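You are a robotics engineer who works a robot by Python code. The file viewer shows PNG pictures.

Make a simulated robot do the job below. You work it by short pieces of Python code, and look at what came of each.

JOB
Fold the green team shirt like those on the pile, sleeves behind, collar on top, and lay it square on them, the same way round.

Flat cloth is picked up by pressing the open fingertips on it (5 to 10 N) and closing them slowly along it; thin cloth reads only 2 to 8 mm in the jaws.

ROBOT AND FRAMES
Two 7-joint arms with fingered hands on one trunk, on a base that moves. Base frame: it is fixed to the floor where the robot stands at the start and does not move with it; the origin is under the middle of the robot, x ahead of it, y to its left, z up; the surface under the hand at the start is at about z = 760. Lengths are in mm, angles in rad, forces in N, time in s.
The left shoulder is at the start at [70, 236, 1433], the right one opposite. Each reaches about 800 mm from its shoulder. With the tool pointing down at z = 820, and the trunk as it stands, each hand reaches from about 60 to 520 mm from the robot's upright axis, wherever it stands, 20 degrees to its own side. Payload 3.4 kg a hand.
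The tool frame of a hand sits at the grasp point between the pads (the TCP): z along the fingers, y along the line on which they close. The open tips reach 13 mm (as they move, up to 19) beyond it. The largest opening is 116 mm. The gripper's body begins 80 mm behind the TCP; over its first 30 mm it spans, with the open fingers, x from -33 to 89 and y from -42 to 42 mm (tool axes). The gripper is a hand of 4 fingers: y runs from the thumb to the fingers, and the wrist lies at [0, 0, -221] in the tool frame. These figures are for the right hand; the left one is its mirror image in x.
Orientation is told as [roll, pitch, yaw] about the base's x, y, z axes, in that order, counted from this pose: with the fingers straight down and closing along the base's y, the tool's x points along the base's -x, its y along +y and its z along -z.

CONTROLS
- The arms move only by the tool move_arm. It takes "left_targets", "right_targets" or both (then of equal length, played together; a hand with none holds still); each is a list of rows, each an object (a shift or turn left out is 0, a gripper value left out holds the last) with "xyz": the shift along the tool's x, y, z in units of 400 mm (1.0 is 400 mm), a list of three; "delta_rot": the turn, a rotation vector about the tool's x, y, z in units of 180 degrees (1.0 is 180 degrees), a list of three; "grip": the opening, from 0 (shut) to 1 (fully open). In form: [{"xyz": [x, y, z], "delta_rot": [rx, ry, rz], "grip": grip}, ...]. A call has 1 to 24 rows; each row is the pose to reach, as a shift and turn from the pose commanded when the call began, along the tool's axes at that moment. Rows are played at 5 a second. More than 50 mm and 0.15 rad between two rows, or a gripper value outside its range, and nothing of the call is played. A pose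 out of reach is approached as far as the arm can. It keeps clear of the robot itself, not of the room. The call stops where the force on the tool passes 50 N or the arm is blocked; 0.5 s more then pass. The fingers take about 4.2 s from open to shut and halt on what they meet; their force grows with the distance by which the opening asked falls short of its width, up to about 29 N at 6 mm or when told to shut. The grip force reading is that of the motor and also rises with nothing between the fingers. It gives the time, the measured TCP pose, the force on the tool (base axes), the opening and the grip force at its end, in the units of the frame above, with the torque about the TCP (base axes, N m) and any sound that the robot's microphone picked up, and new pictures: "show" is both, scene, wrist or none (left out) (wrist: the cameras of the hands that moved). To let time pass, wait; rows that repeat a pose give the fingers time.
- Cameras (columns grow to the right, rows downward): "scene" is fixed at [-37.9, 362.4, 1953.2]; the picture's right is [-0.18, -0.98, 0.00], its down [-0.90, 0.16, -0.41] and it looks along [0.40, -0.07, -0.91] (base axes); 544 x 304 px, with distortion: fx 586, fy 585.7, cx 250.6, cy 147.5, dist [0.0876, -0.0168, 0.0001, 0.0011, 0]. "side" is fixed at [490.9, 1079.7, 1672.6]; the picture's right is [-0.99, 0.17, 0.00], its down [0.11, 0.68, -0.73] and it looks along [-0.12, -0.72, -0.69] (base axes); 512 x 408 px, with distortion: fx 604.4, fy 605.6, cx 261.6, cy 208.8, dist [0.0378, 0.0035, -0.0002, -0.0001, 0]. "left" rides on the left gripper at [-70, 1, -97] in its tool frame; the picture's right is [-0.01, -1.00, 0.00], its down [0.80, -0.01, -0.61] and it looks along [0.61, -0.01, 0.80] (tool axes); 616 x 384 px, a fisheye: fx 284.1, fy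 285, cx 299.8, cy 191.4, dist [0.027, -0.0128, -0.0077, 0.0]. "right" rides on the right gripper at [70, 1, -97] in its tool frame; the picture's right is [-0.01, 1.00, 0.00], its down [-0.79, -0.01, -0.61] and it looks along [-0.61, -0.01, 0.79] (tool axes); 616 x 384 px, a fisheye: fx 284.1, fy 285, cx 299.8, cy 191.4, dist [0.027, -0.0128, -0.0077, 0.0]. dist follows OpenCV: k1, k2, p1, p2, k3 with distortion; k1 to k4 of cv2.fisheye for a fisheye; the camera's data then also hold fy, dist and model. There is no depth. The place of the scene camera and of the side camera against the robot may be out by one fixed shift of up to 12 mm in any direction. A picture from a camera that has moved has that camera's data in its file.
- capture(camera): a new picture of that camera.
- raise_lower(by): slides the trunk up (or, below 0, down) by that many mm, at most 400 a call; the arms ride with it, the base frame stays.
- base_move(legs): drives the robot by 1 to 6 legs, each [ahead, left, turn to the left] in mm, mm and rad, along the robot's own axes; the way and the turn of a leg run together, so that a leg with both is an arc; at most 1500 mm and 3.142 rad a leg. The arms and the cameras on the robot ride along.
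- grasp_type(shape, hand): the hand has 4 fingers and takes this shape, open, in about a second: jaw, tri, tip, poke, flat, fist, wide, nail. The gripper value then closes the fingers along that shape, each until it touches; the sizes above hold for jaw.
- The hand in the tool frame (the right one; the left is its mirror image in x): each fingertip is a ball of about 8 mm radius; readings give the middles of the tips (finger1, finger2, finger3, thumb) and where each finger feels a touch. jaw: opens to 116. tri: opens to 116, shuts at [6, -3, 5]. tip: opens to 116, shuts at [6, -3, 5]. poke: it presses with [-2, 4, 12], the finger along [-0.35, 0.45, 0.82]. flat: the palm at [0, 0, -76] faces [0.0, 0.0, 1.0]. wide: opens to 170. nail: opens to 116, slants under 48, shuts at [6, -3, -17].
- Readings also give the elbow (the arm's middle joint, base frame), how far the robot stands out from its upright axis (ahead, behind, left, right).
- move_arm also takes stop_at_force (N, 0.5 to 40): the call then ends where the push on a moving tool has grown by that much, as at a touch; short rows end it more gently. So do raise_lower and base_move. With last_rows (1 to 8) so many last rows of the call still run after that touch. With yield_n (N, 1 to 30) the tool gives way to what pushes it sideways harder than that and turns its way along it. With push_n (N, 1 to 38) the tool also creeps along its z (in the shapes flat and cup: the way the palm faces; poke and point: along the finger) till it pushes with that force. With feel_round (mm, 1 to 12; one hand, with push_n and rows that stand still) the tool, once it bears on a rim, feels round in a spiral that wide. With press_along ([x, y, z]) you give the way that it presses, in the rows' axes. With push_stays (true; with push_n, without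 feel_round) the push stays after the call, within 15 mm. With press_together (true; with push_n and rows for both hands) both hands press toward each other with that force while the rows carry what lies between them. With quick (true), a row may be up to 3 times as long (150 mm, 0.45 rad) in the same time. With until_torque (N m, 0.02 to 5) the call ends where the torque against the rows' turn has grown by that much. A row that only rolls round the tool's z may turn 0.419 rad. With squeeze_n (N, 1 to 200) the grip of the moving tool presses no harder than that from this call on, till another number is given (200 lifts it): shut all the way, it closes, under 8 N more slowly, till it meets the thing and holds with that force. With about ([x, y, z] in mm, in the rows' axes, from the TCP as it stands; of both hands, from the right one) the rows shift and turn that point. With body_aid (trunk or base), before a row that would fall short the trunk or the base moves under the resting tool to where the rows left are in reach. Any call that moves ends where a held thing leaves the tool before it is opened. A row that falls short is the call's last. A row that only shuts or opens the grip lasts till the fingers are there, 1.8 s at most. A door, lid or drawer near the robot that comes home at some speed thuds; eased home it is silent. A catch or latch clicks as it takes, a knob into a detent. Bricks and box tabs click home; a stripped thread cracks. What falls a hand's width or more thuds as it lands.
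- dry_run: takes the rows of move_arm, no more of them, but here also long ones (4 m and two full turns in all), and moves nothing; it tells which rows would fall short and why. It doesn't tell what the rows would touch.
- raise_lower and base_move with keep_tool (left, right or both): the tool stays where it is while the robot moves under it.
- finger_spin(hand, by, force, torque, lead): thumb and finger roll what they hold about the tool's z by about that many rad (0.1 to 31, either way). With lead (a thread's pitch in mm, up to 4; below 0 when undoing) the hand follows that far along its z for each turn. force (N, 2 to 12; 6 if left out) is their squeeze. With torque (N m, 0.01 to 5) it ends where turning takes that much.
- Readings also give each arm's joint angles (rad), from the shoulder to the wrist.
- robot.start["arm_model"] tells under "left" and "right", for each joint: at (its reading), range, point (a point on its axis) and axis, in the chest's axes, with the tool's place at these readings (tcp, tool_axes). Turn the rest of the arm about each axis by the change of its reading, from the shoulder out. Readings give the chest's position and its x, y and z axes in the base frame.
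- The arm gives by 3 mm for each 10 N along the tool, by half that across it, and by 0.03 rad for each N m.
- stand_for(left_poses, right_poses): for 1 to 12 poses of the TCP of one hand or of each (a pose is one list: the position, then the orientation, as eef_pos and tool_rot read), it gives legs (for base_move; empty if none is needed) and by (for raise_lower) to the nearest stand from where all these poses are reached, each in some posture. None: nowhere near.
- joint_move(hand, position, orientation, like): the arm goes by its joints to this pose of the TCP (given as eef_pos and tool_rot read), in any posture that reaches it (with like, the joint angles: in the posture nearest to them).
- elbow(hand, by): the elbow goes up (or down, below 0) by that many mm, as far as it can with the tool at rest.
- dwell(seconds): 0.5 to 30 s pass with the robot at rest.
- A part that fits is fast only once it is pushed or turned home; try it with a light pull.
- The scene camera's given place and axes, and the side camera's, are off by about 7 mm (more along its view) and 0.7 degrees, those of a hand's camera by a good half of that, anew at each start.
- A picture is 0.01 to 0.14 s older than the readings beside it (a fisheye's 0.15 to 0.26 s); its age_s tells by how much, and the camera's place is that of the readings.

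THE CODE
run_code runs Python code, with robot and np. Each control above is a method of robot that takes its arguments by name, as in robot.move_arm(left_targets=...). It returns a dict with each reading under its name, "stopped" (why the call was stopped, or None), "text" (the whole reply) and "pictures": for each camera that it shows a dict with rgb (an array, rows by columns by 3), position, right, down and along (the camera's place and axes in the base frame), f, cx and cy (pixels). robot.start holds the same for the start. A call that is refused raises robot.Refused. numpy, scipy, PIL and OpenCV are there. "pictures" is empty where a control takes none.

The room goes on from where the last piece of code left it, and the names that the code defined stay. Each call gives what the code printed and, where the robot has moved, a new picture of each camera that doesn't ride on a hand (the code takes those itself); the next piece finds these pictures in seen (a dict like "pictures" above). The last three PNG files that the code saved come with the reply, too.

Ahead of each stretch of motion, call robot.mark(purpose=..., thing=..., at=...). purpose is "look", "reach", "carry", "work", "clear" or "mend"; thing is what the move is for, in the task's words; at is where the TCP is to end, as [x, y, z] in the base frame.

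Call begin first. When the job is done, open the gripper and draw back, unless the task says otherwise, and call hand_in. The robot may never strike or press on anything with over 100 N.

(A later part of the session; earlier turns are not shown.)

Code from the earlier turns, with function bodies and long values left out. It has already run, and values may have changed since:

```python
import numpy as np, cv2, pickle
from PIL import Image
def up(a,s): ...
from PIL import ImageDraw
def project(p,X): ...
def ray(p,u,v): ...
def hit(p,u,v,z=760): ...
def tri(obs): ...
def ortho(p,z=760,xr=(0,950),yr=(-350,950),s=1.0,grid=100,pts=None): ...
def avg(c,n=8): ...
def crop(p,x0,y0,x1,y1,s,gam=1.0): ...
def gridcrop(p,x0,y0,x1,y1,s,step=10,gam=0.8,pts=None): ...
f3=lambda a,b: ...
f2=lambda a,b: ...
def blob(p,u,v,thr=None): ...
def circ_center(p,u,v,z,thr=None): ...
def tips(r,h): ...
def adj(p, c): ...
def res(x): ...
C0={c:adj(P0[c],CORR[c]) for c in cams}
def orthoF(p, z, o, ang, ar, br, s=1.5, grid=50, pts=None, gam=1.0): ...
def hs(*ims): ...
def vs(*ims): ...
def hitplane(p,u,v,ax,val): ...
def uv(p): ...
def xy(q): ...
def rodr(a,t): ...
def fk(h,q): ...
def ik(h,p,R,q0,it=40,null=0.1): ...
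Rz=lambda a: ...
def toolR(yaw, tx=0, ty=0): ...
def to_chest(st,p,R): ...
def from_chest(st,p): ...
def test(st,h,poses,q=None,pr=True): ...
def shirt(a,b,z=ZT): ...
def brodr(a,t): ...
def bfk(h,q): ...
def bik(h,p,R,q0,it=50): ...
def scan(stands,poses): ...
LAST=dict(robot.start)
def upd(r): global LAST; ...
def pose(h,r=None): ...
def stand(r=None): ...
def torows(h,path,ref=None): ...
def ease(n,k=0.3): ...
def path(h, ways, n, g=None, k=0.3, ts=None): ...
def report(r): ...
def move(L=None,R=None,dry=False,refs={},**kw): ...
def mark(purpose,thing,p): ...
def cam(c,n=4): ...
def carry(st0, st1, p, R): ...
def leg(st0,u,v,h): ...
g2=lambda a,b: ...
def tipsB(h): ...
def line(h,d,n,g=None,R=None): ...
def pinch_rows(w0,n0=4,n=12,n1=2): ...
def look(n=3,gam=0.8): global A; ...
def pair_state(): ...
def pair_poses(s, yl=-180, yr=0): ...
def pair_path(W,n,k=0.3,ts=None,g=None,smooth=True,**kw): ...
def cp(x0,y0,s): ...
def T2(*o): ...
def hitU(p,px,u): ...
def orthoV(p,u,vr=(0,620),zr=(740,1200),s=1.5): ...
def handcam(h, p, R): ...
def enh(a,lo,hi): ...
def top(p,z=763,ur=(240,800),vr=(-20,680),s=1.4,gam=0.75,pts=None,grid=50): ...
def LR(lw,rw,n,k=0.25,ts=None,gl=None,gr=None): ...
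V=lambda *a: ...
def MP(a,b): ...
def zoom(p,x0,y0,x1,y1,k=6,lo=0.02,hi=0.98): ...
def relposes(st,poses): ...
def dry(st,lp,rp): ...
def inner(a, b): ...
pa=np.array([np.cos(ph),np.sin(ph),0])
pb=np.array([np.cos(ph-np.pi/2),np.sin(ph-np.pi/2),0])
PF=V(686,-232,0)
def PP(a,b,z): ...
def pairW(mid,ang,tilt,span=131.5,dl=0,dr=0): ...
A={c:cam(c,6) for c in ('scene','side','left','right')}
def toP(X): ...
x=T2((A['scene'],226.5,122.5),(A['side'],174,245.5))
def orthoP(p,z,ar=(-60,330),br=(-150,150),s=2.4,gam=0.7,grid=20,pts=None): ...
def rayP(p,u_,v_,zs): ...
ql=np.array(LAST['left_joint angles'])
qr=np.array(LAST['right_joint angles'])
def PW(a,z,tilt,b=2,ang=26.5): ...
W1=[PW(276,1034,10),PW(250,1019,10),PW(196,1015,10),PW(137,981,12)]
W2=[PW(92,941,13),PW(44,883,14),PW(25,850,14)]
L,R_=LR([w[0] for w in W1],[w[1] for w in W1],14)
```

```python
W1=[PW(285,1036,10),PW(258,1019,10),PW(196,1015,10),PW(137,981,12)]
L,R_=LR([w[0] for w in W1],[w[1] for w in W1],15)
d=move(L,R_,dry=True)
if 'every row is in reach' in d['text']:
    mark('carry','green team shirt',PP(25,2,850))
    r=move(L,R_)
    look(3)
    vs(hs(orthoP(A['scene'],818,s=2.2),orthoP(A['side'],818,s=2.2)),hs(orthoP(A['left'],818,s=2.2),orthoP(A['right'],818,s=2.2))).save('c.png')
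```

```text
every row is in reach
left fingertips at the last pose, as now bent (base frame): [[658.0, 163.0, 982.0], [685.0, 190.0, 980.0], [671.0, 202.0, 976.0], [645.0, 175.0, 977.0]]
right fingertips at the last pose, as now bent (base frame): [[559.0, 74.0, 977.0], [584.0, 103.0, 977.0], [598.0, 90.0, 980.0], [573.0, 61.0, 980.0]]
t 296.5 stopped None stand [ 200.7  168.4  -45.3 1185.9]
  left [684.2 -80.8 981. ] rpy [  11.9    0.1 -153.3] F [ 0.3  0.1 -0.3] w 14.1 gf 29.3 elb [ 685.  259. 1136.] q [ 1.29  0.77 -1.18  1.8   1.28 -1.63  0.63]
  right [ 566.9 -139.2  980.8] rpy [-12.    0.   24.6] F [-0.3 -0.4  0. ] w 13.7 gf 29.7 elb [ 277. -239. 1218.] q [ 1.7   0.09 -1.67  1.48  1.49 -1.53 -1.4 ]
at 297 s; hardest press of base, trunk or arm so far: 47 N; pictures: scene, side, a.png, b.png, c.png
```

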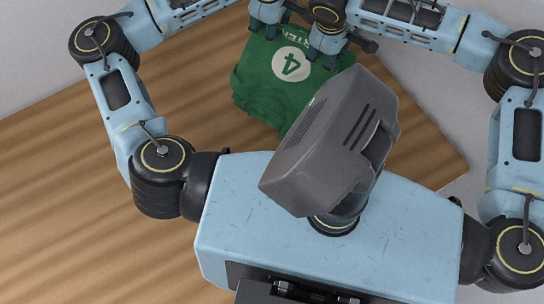

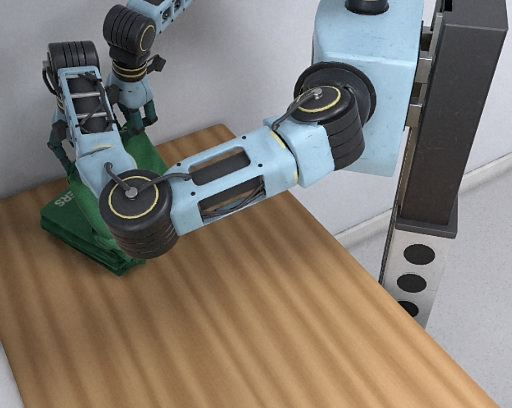

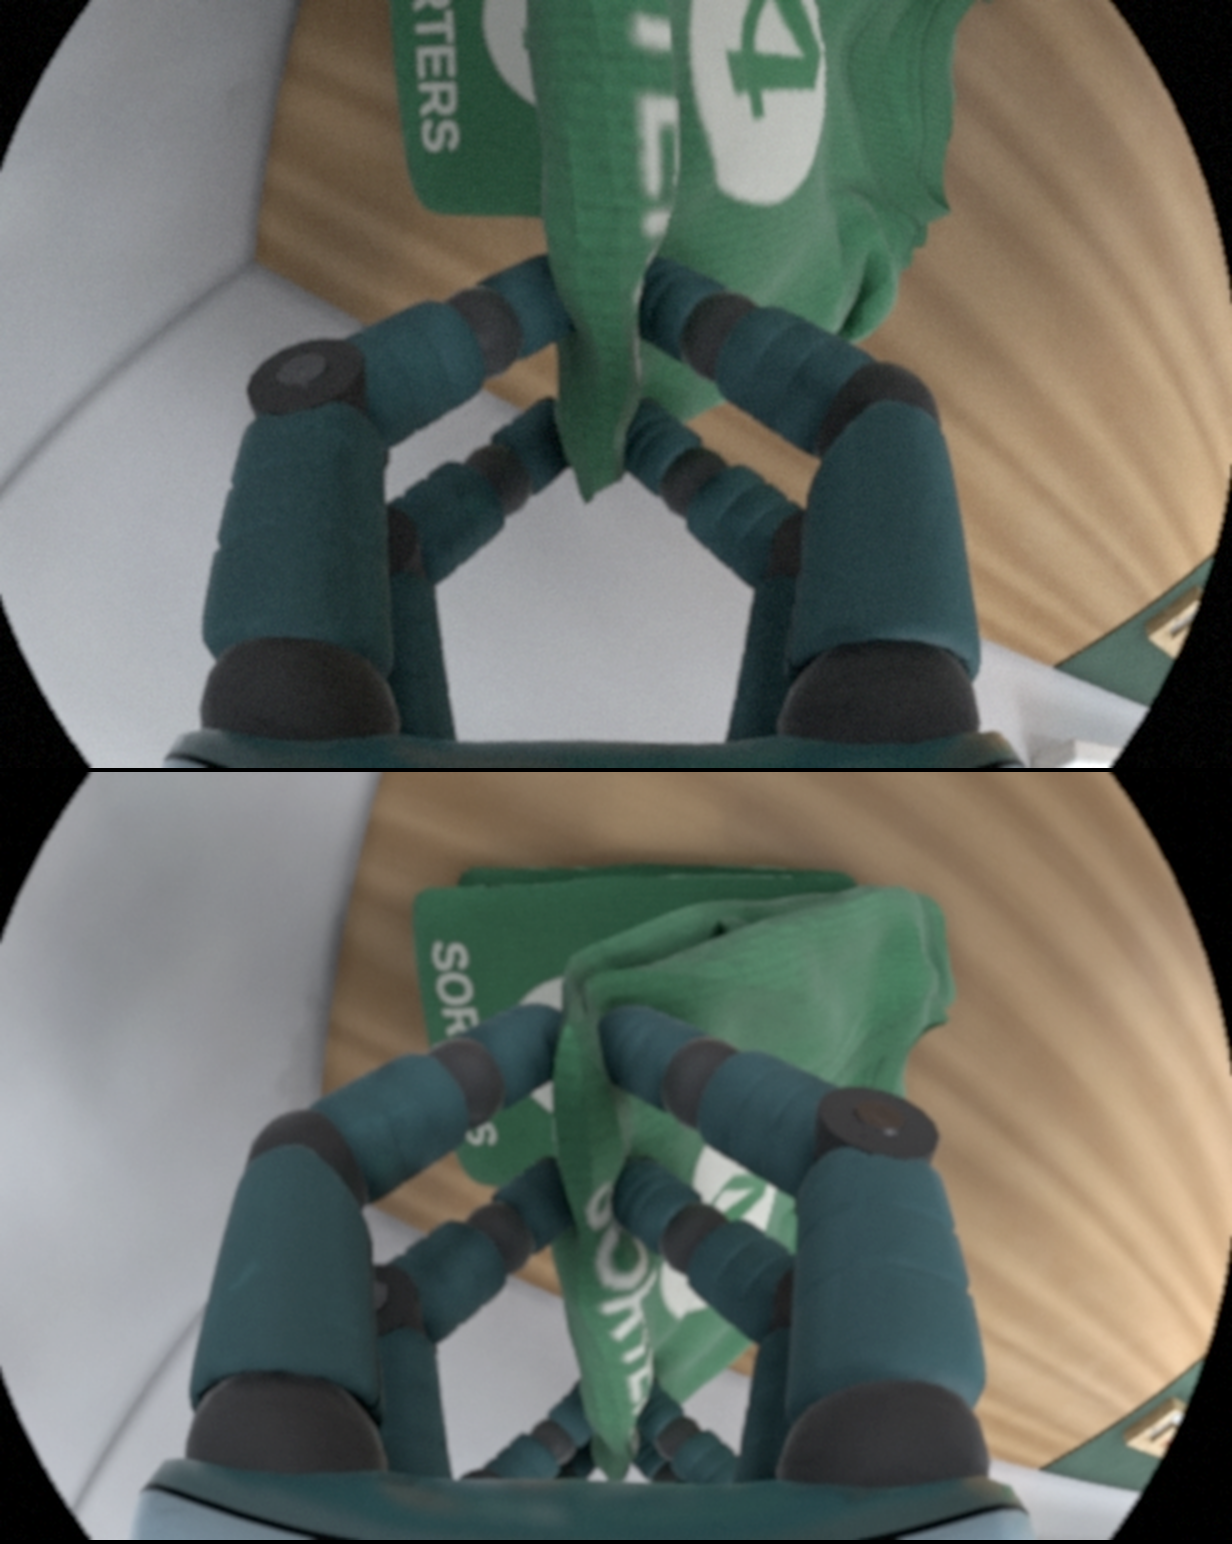

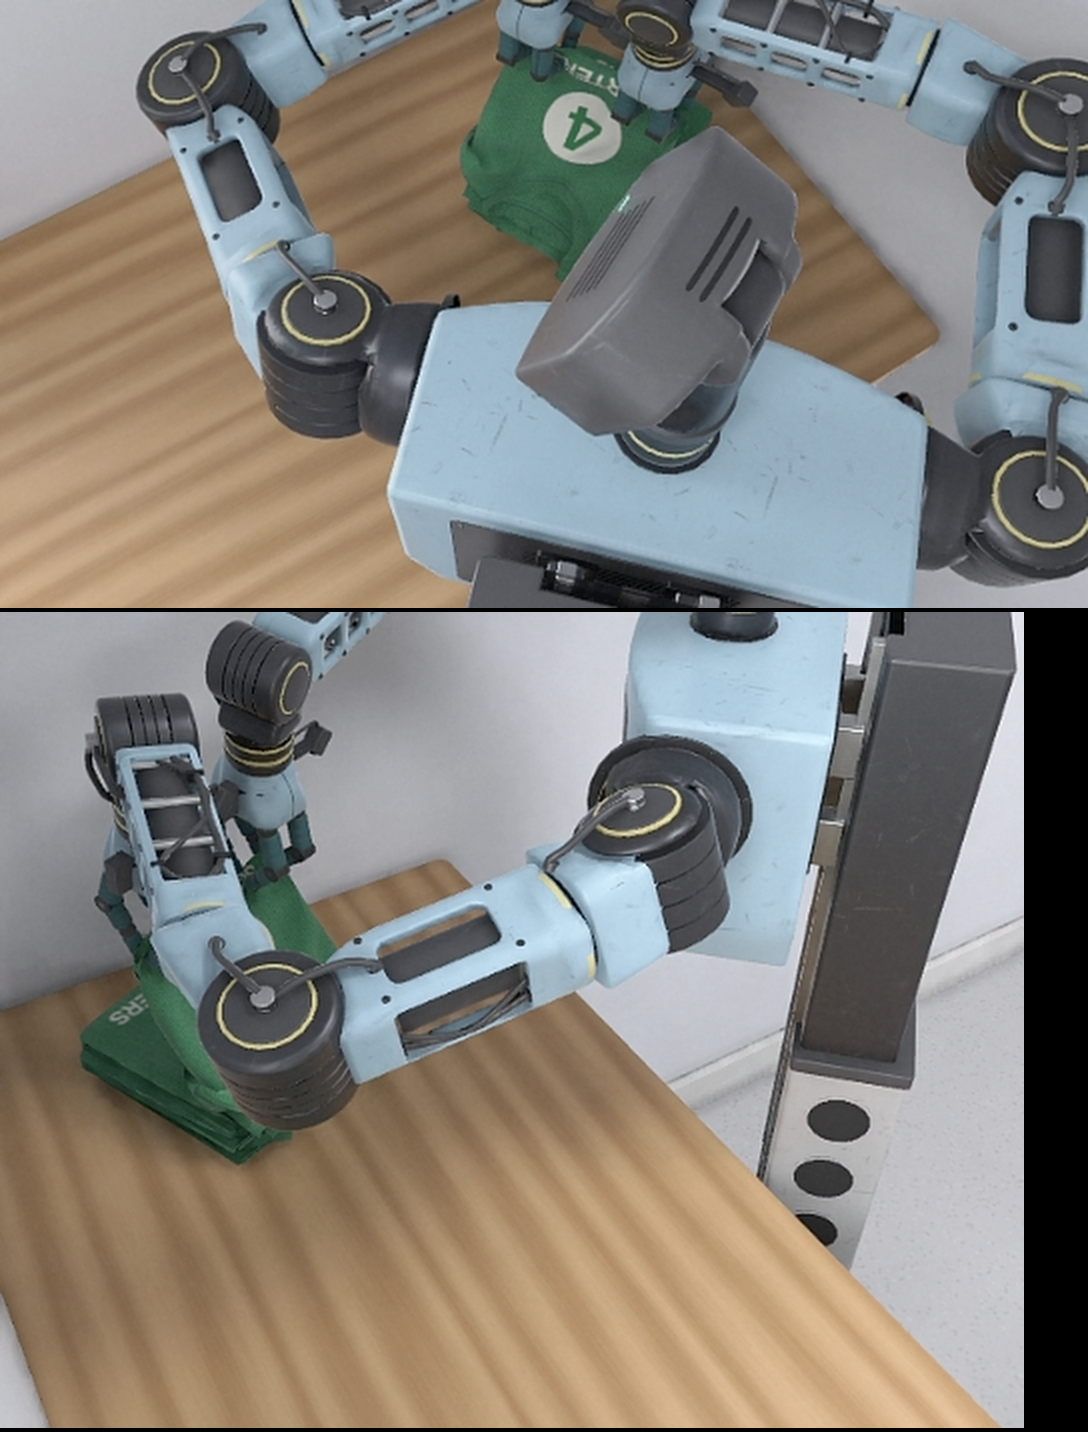

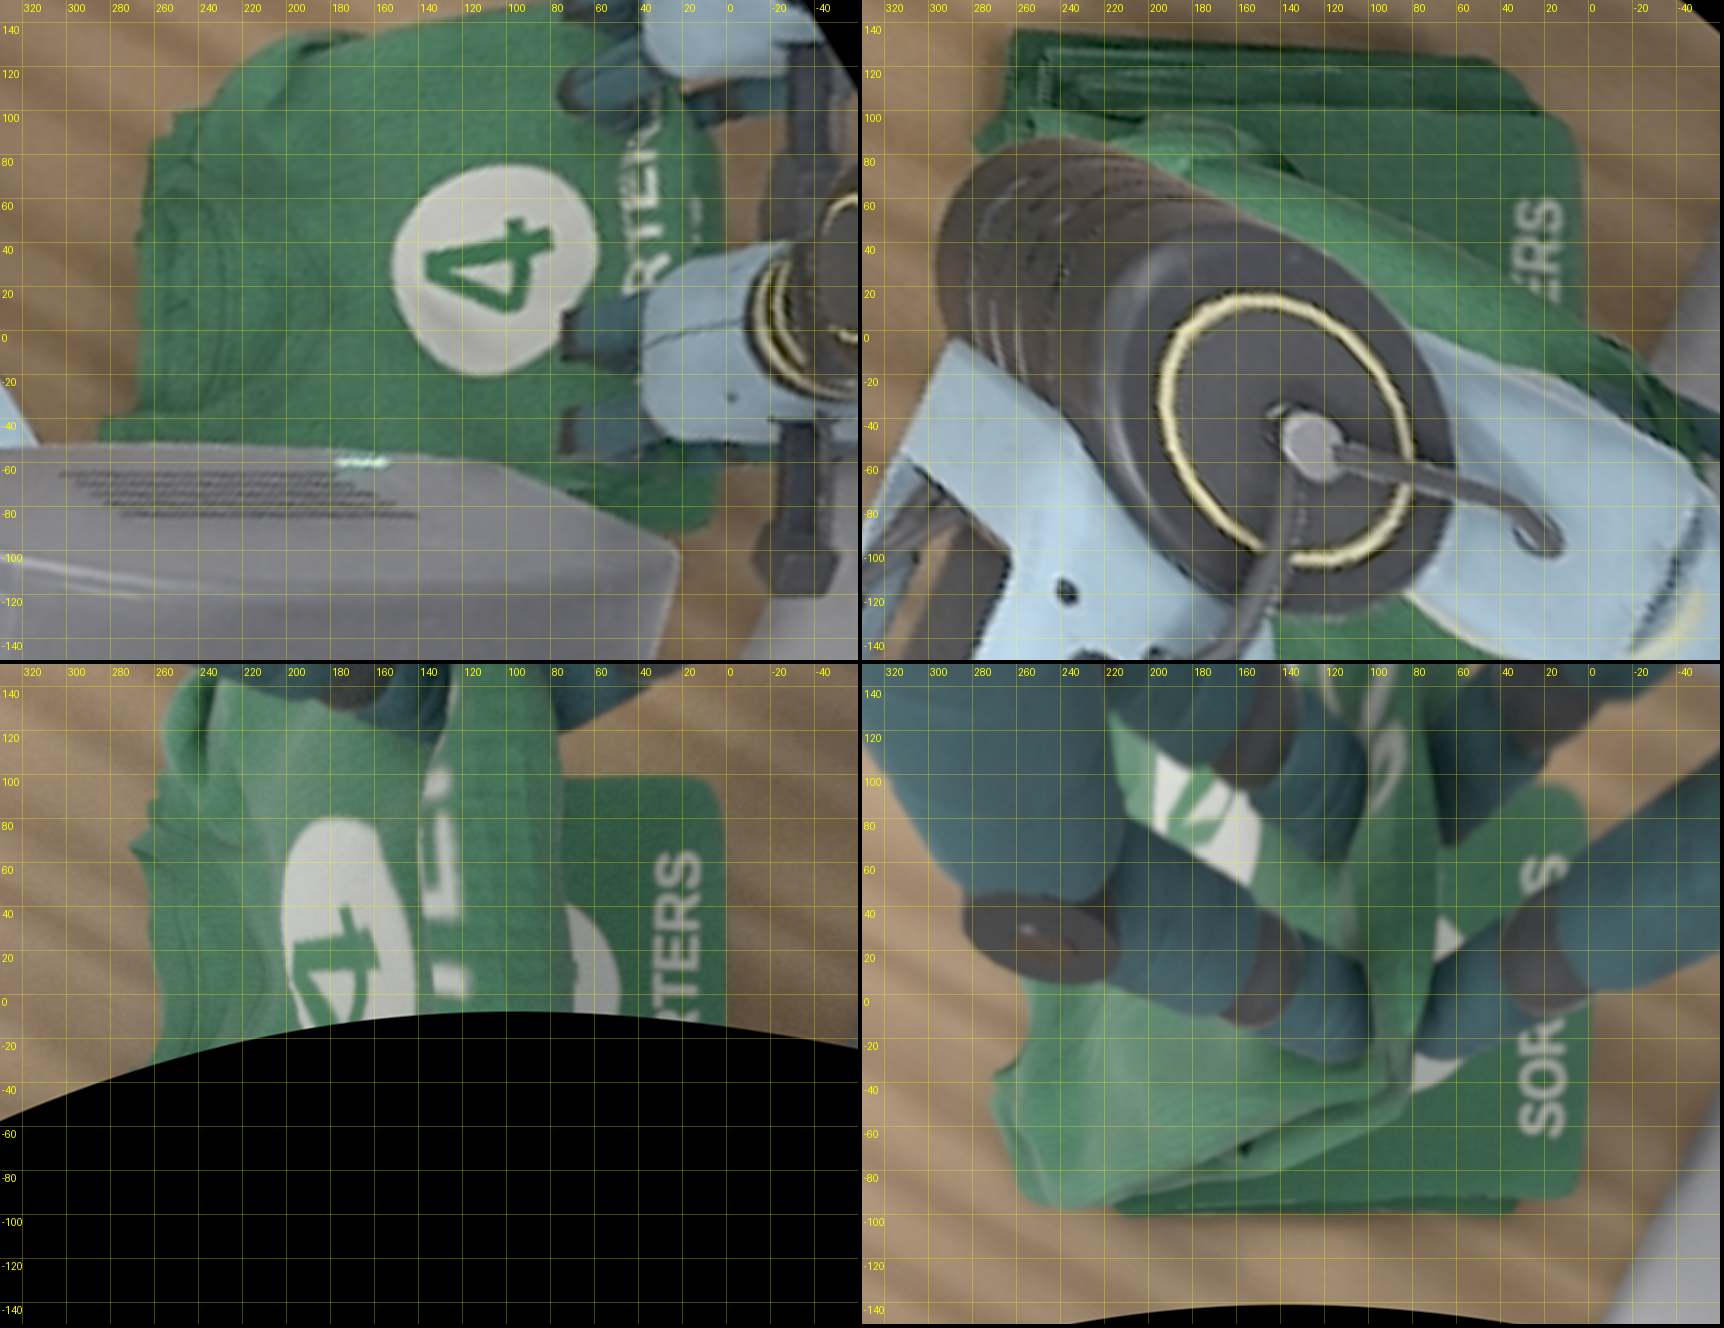

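```python
W2=[PW(87,951,13),PW(51,911,14),PW(35,878,13),PW(22,850,12)]
L,R_=LR([w[0] for w in W2],[w[1] for w in W2],13)
d=move(L,R_,dry=True)
if 'every row is in reach' in d['text']:
    mark('carry','green team shirt',PP(22,2,850))
    r=move(L,R_)
    look(3)
    vs(hs(orthoP(A['scene'],835,s=2.2),orthoP(A['side'],835,s=2.2)),hs(orthoP(A['left'],835,s=2.2),orthoP(A['right'],835,s=2.2))).save('c.png')
```

```text
every row is in reach
left fingertips at the last pose, as now bent (base frame): [[744.0, 88.0, 851.0], [771.0, 115.0, 850.0], [758.0, 127.0, 846.0], [732.0, 100.0, 846.0]]
right fingertips at the last pose, as now bent (base frame): [[646.0, 0.0, 847.0], [670.0, 28.0, 846.0], [684.0, 15.0, 849.0], [659.0, -13.0, 850.0]]
t 299.6 stopped None stand [ 200.7  168.4  -45.3 1184.4]
  left [ 737.3 -182.8  851.1] rpy [  12.3   -0.3 -153.8] F [-0.5  0.3  0.6] w 14.1 gf 29.0 elb [ 644.  157. 1097.] q [ 1.21  0.36 -1.3   1.03  1.14 -1.31  0.32]
  right [ 618.8 -241.2  850.4] rpy [-12.1   0.   24.4] F [-0.6  0.2  0.5] w 13.7 gf 29.0 elb [ 301. -209. 1141.] q [ 1.43 -0.05 -1.78  0.86  1.38 -1.27 -1.8 ]
at 300 s; hardest press of base, trunk or arm so far: 47 N; pictures: scene, side, a.png, b.png, c.png
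```

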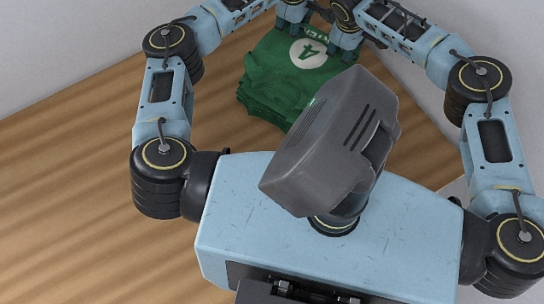

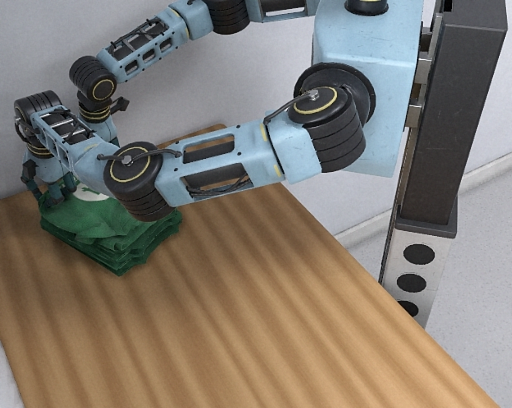

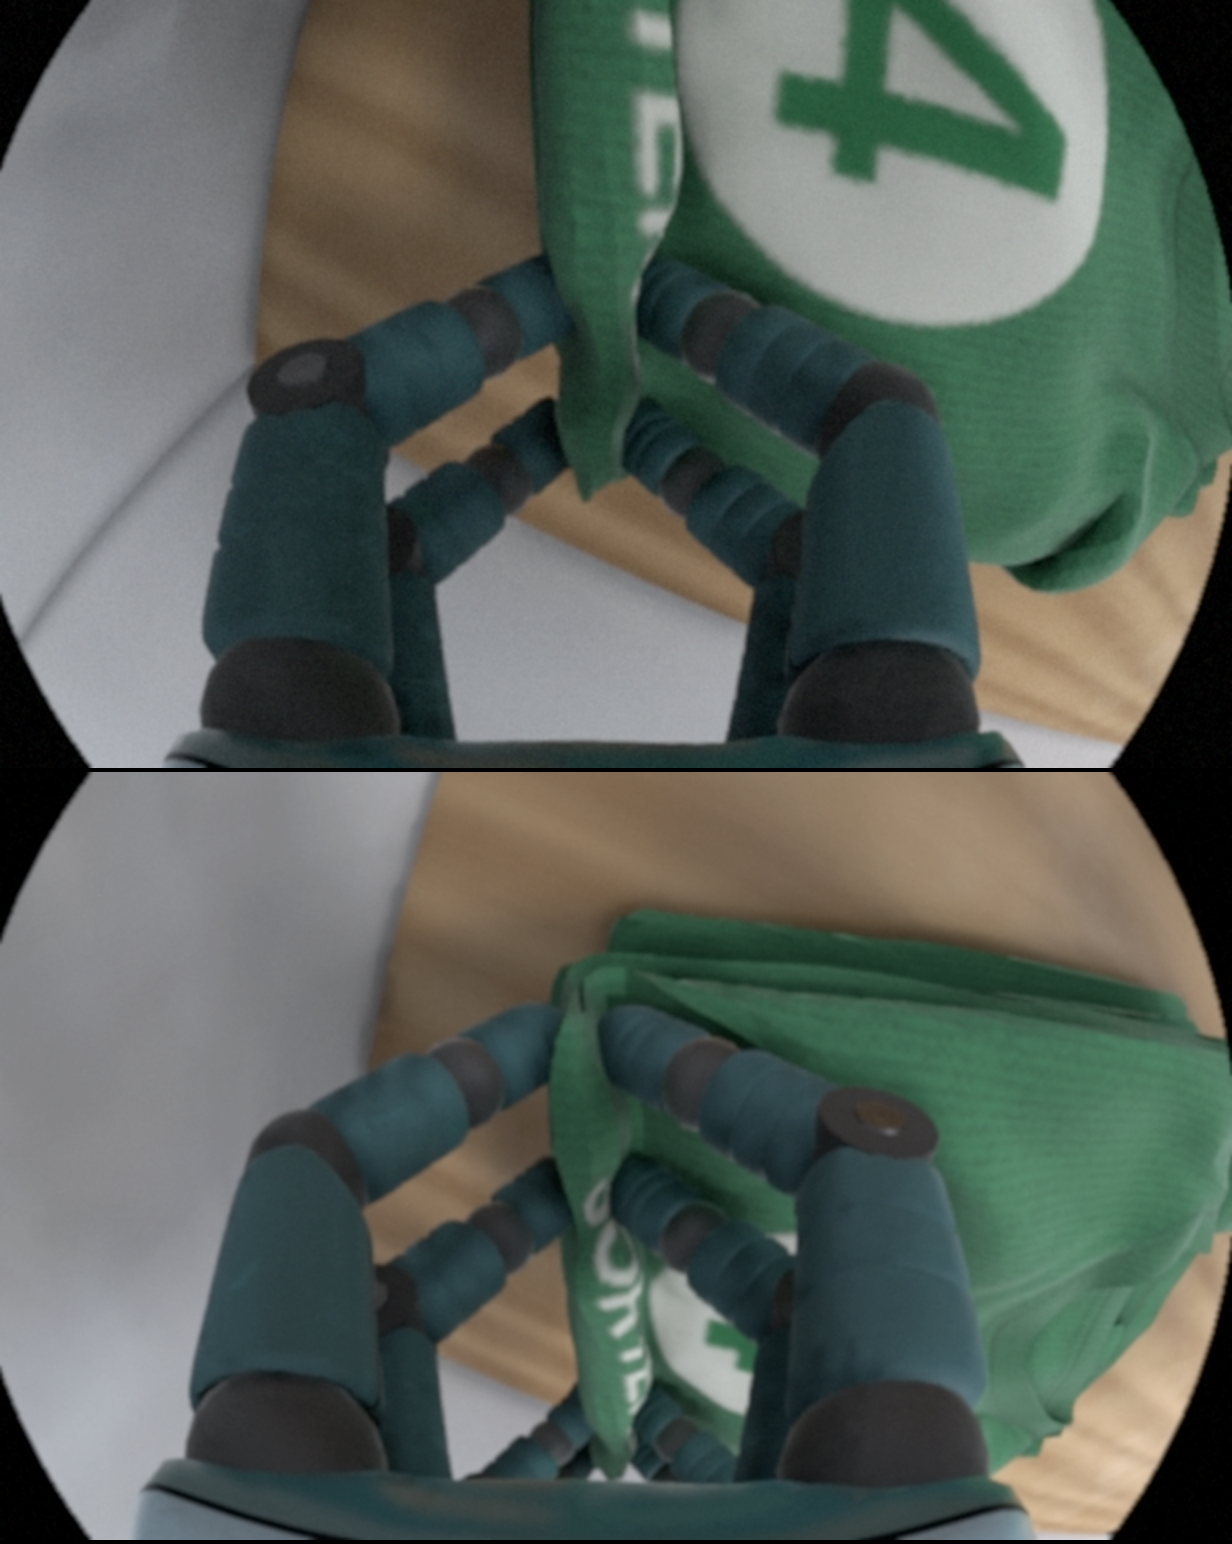

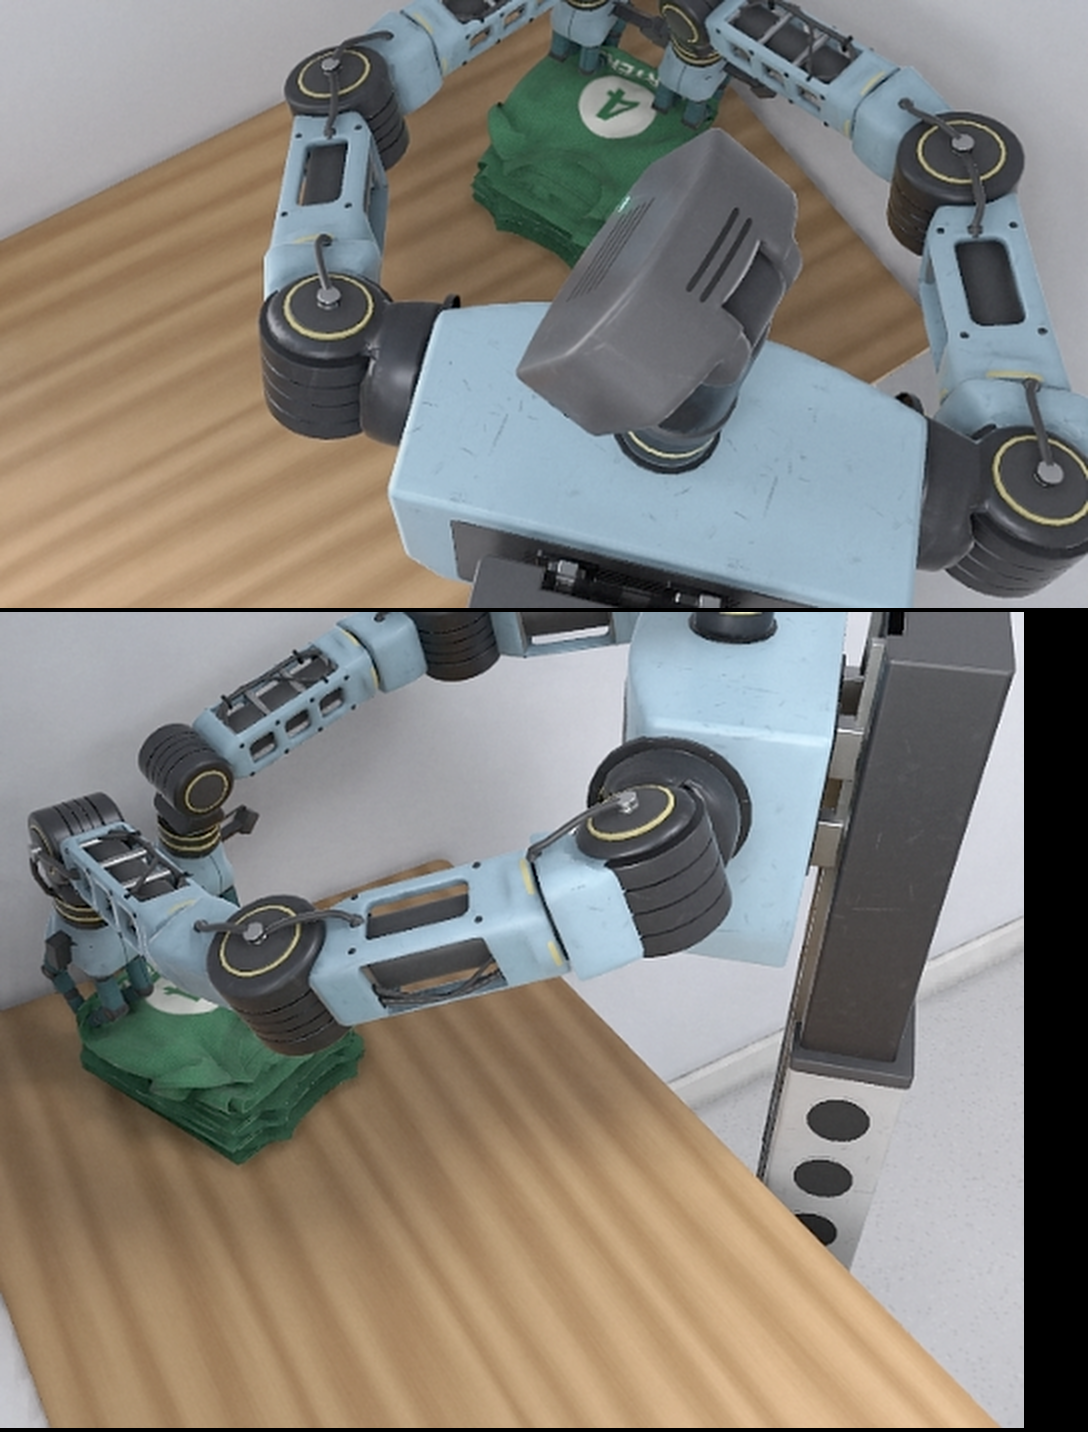

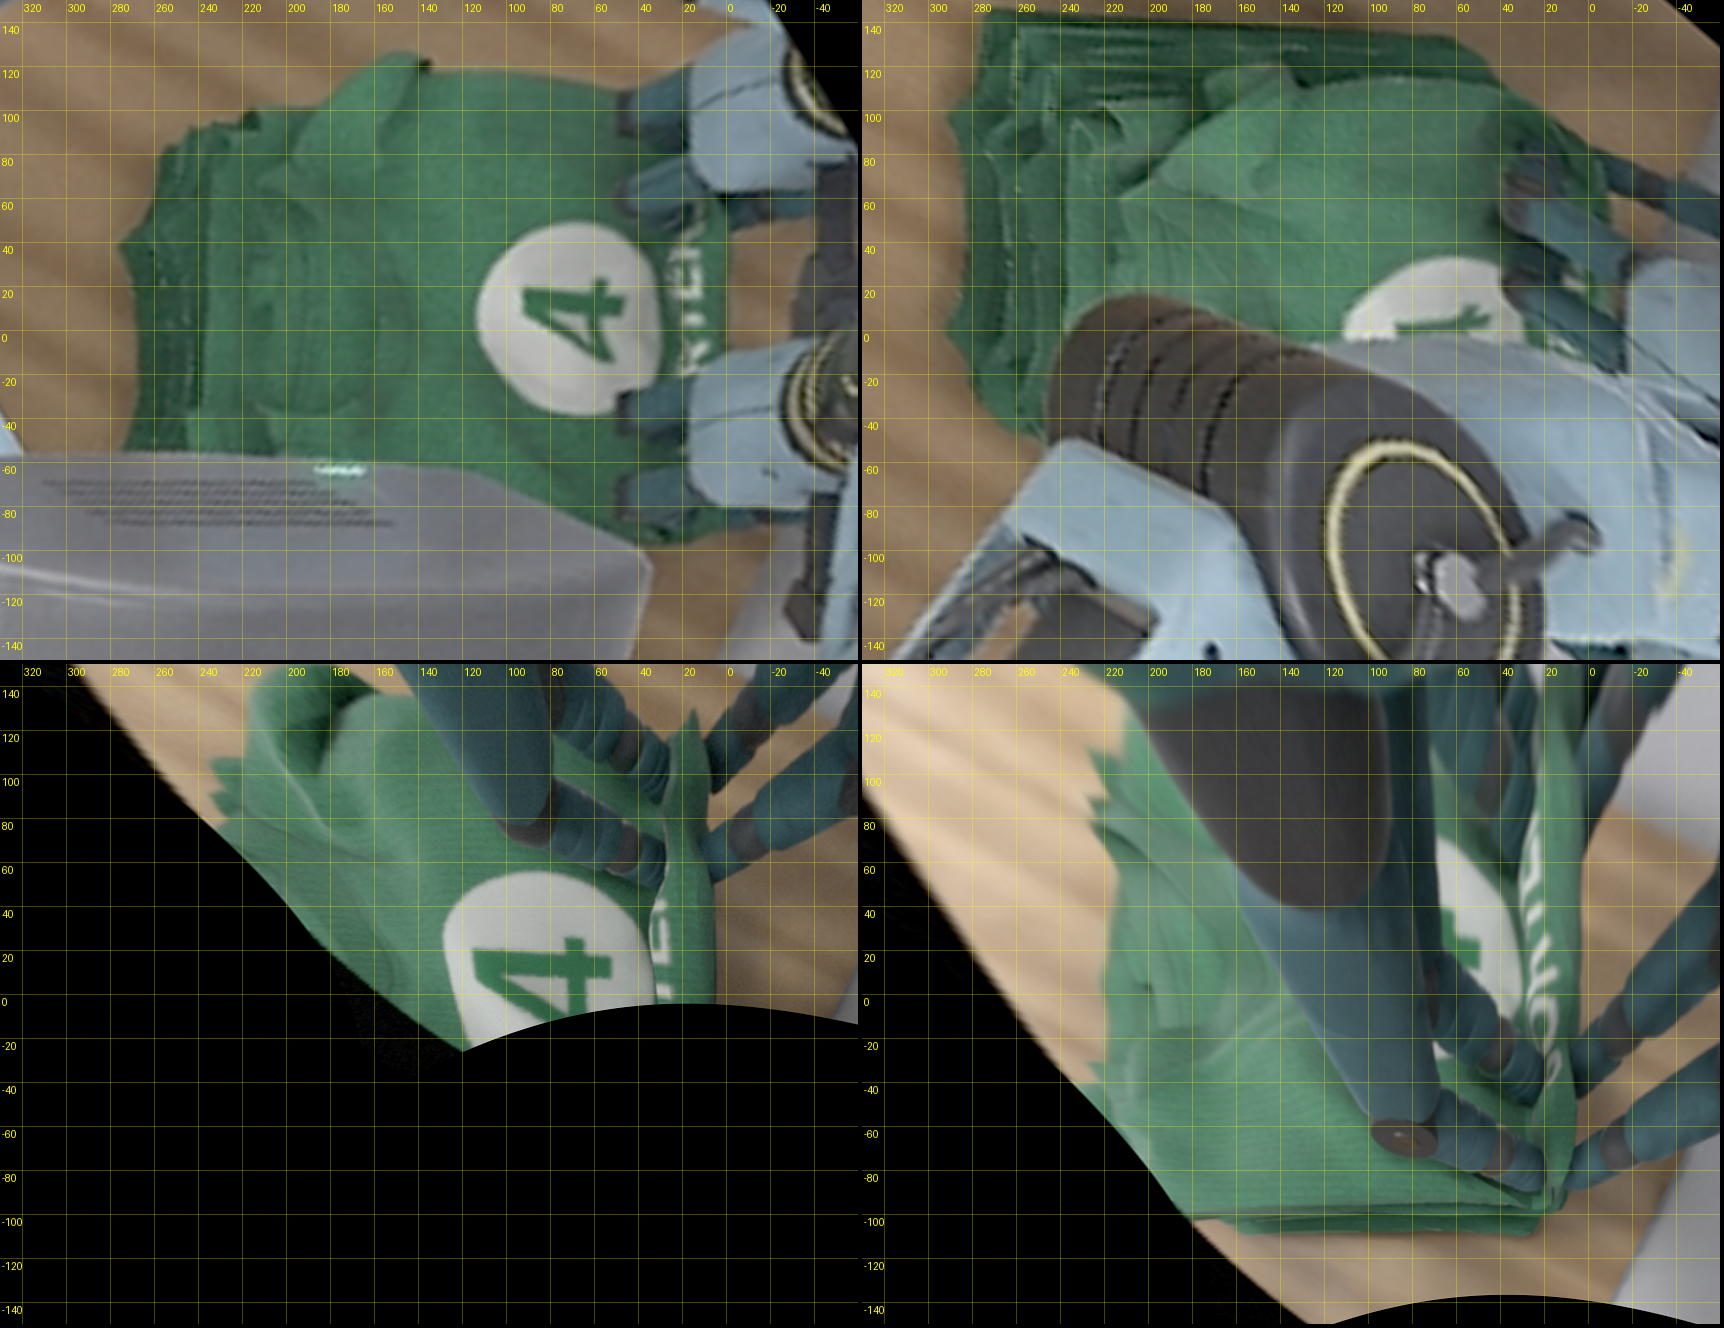

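```python
seq=[(21,847,12,None),(18,845,13,0.17),(15,845,14,0.22),(12,845,15,0.27),(9,846,16,0.32),(7,849,16,0.36),(6,856,16,0.36),(6,868,16,0.36),(10,888,15,0.36),(20,912,13,0.36),(36,935,11,0.36),(56,953,9,0.36),(74,964,7,0.36),(86,969,6,0.36),(90,970,6,0.36)]
L2=[];R2=[]
for i,(a_,z_,t_,g_) in enumerate(seq):
    l_,r_=pairW(PP(a_,2,z_),26.5,t_,span=131.5+max(0,i-6)*1.5,dr=-2)
    L2.append((l_[0],l_[1],g_)); R2.append((r_[0],r_[1],g_))
test(stand(),'right',[(p,R) for p,R,g in R2[::3]+R2[-1:]],q=np.array(LAST['right_joint angles']))
d=move(L2,R2,dry=True)
```

```text
right [ 620. -242.  847.] err 0 0.00 q [ 1.35 -0.05 -1.64  0.85  1.23 -1.33 -1.83] margin 0.35 j2 elbow [ 302. -209. 1123.] sw 550
  right [ 624. -250.  845.] err 0 0.00 q [ 1.31 -0.05 -1.59  0.85  1.12 -1.33 -1.82] margin 0.35 j2 elbow [ 300. -208. 1115.] sw 549
  right [ 626. -255.  856.] err 0 0.00 q [ 1.32 -0.05 -1.55  0.86  1.09 -1.35 -1.82] margin 0.36 j2 elbow [ 300. -209. 1117.] sw 549
  right [ 618. -244.  912.] err 0 0.00 q [ 1.43  0.01 -1.54  0.99  1.22 -1.47 -1.8 ] margin 0.41 j2 elbow [ 294. -226. 1147.] sw 536
  right [ 592. -196.  964.] err 0 0.00 q [ 1.57  0.08 -1.57  1.19  1.45 -1.56 -1.67] margin 0.45 j6 elbow [ 284. -241. 1184.] sw 510
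  right [ 583. -183.  970.] err 0 0.00 q [ 1.62  0.09 -1.62  1.26  1.53 -1.54 -1.63] margin 0.47 j6 elbow [ 280. -244. 1196.] sw 501
every row is in reach
left fingertips at the last pose, as now bent (base frame): [[697.0, 137.0, 969.0], [723.0, 164.0, 968.0], [709.0, 177.0, 966.0], [684.0, 150.0, 966.0]]
right fingertips at the last pose, as now bent (base frame): [[591.0, 41.0, 967.0], [615.0, 70.0, 967.0], [629.0, 57.0, 968.0], [604.0, 28.0, 968.0]]
at 300 s; hardest press of base, trunk or arm so far: 47 N; pictures: scene, side
```

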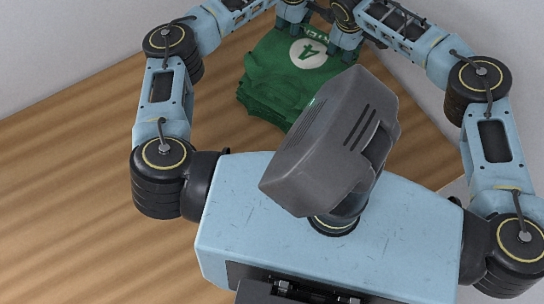

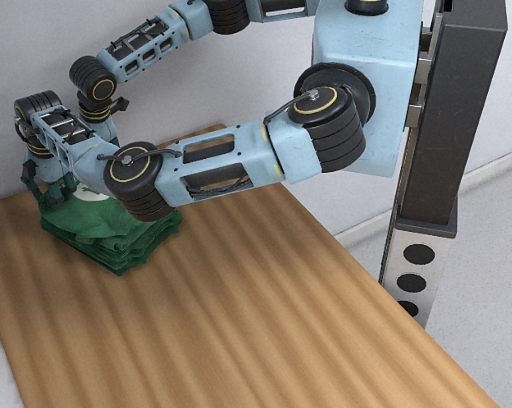

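```python
mark('clear','green team shirt',PP(90,2,970))
r=move(L2,R2)
look(4)
vs(hs(orthoP(A['scene'],838,s=2.2),orthoP(A['side'],838,s=2.2)),hs(orthoP(A['left'],838,s=2.2),orthoP(A['right'],838,s=2.2))).save('c.png')
```

```text
t 303.0 stopped None stand [ 200.7  168.4  -45.3 1184.7]
  left [ 711.3 -118.9  970.3] rpy [   5.8    0.2 -153.5] F [ 0.2  0.1 -0.1] w 41.0 gf 0.1 elb [ 674.  202. 1140.] q [ 1.35  0.57 -1.22  1.43  1.3  -1.68  0.47]
  right [ 583.6 -183.3  970.6] rpy [-6.1  0.  24.6] F [-0.4 -0.2  0.1] w 42.2 gf 0.0 elb [ 277. -241. 1206.] q [ 1.66  0.1  -1.66  1.25  1.57 -1.51 -1.63]
at 303 s; hardest press of base, trunk or arm so far: 47 N; pictures: scene, side, a.png, b.png, c.png
```

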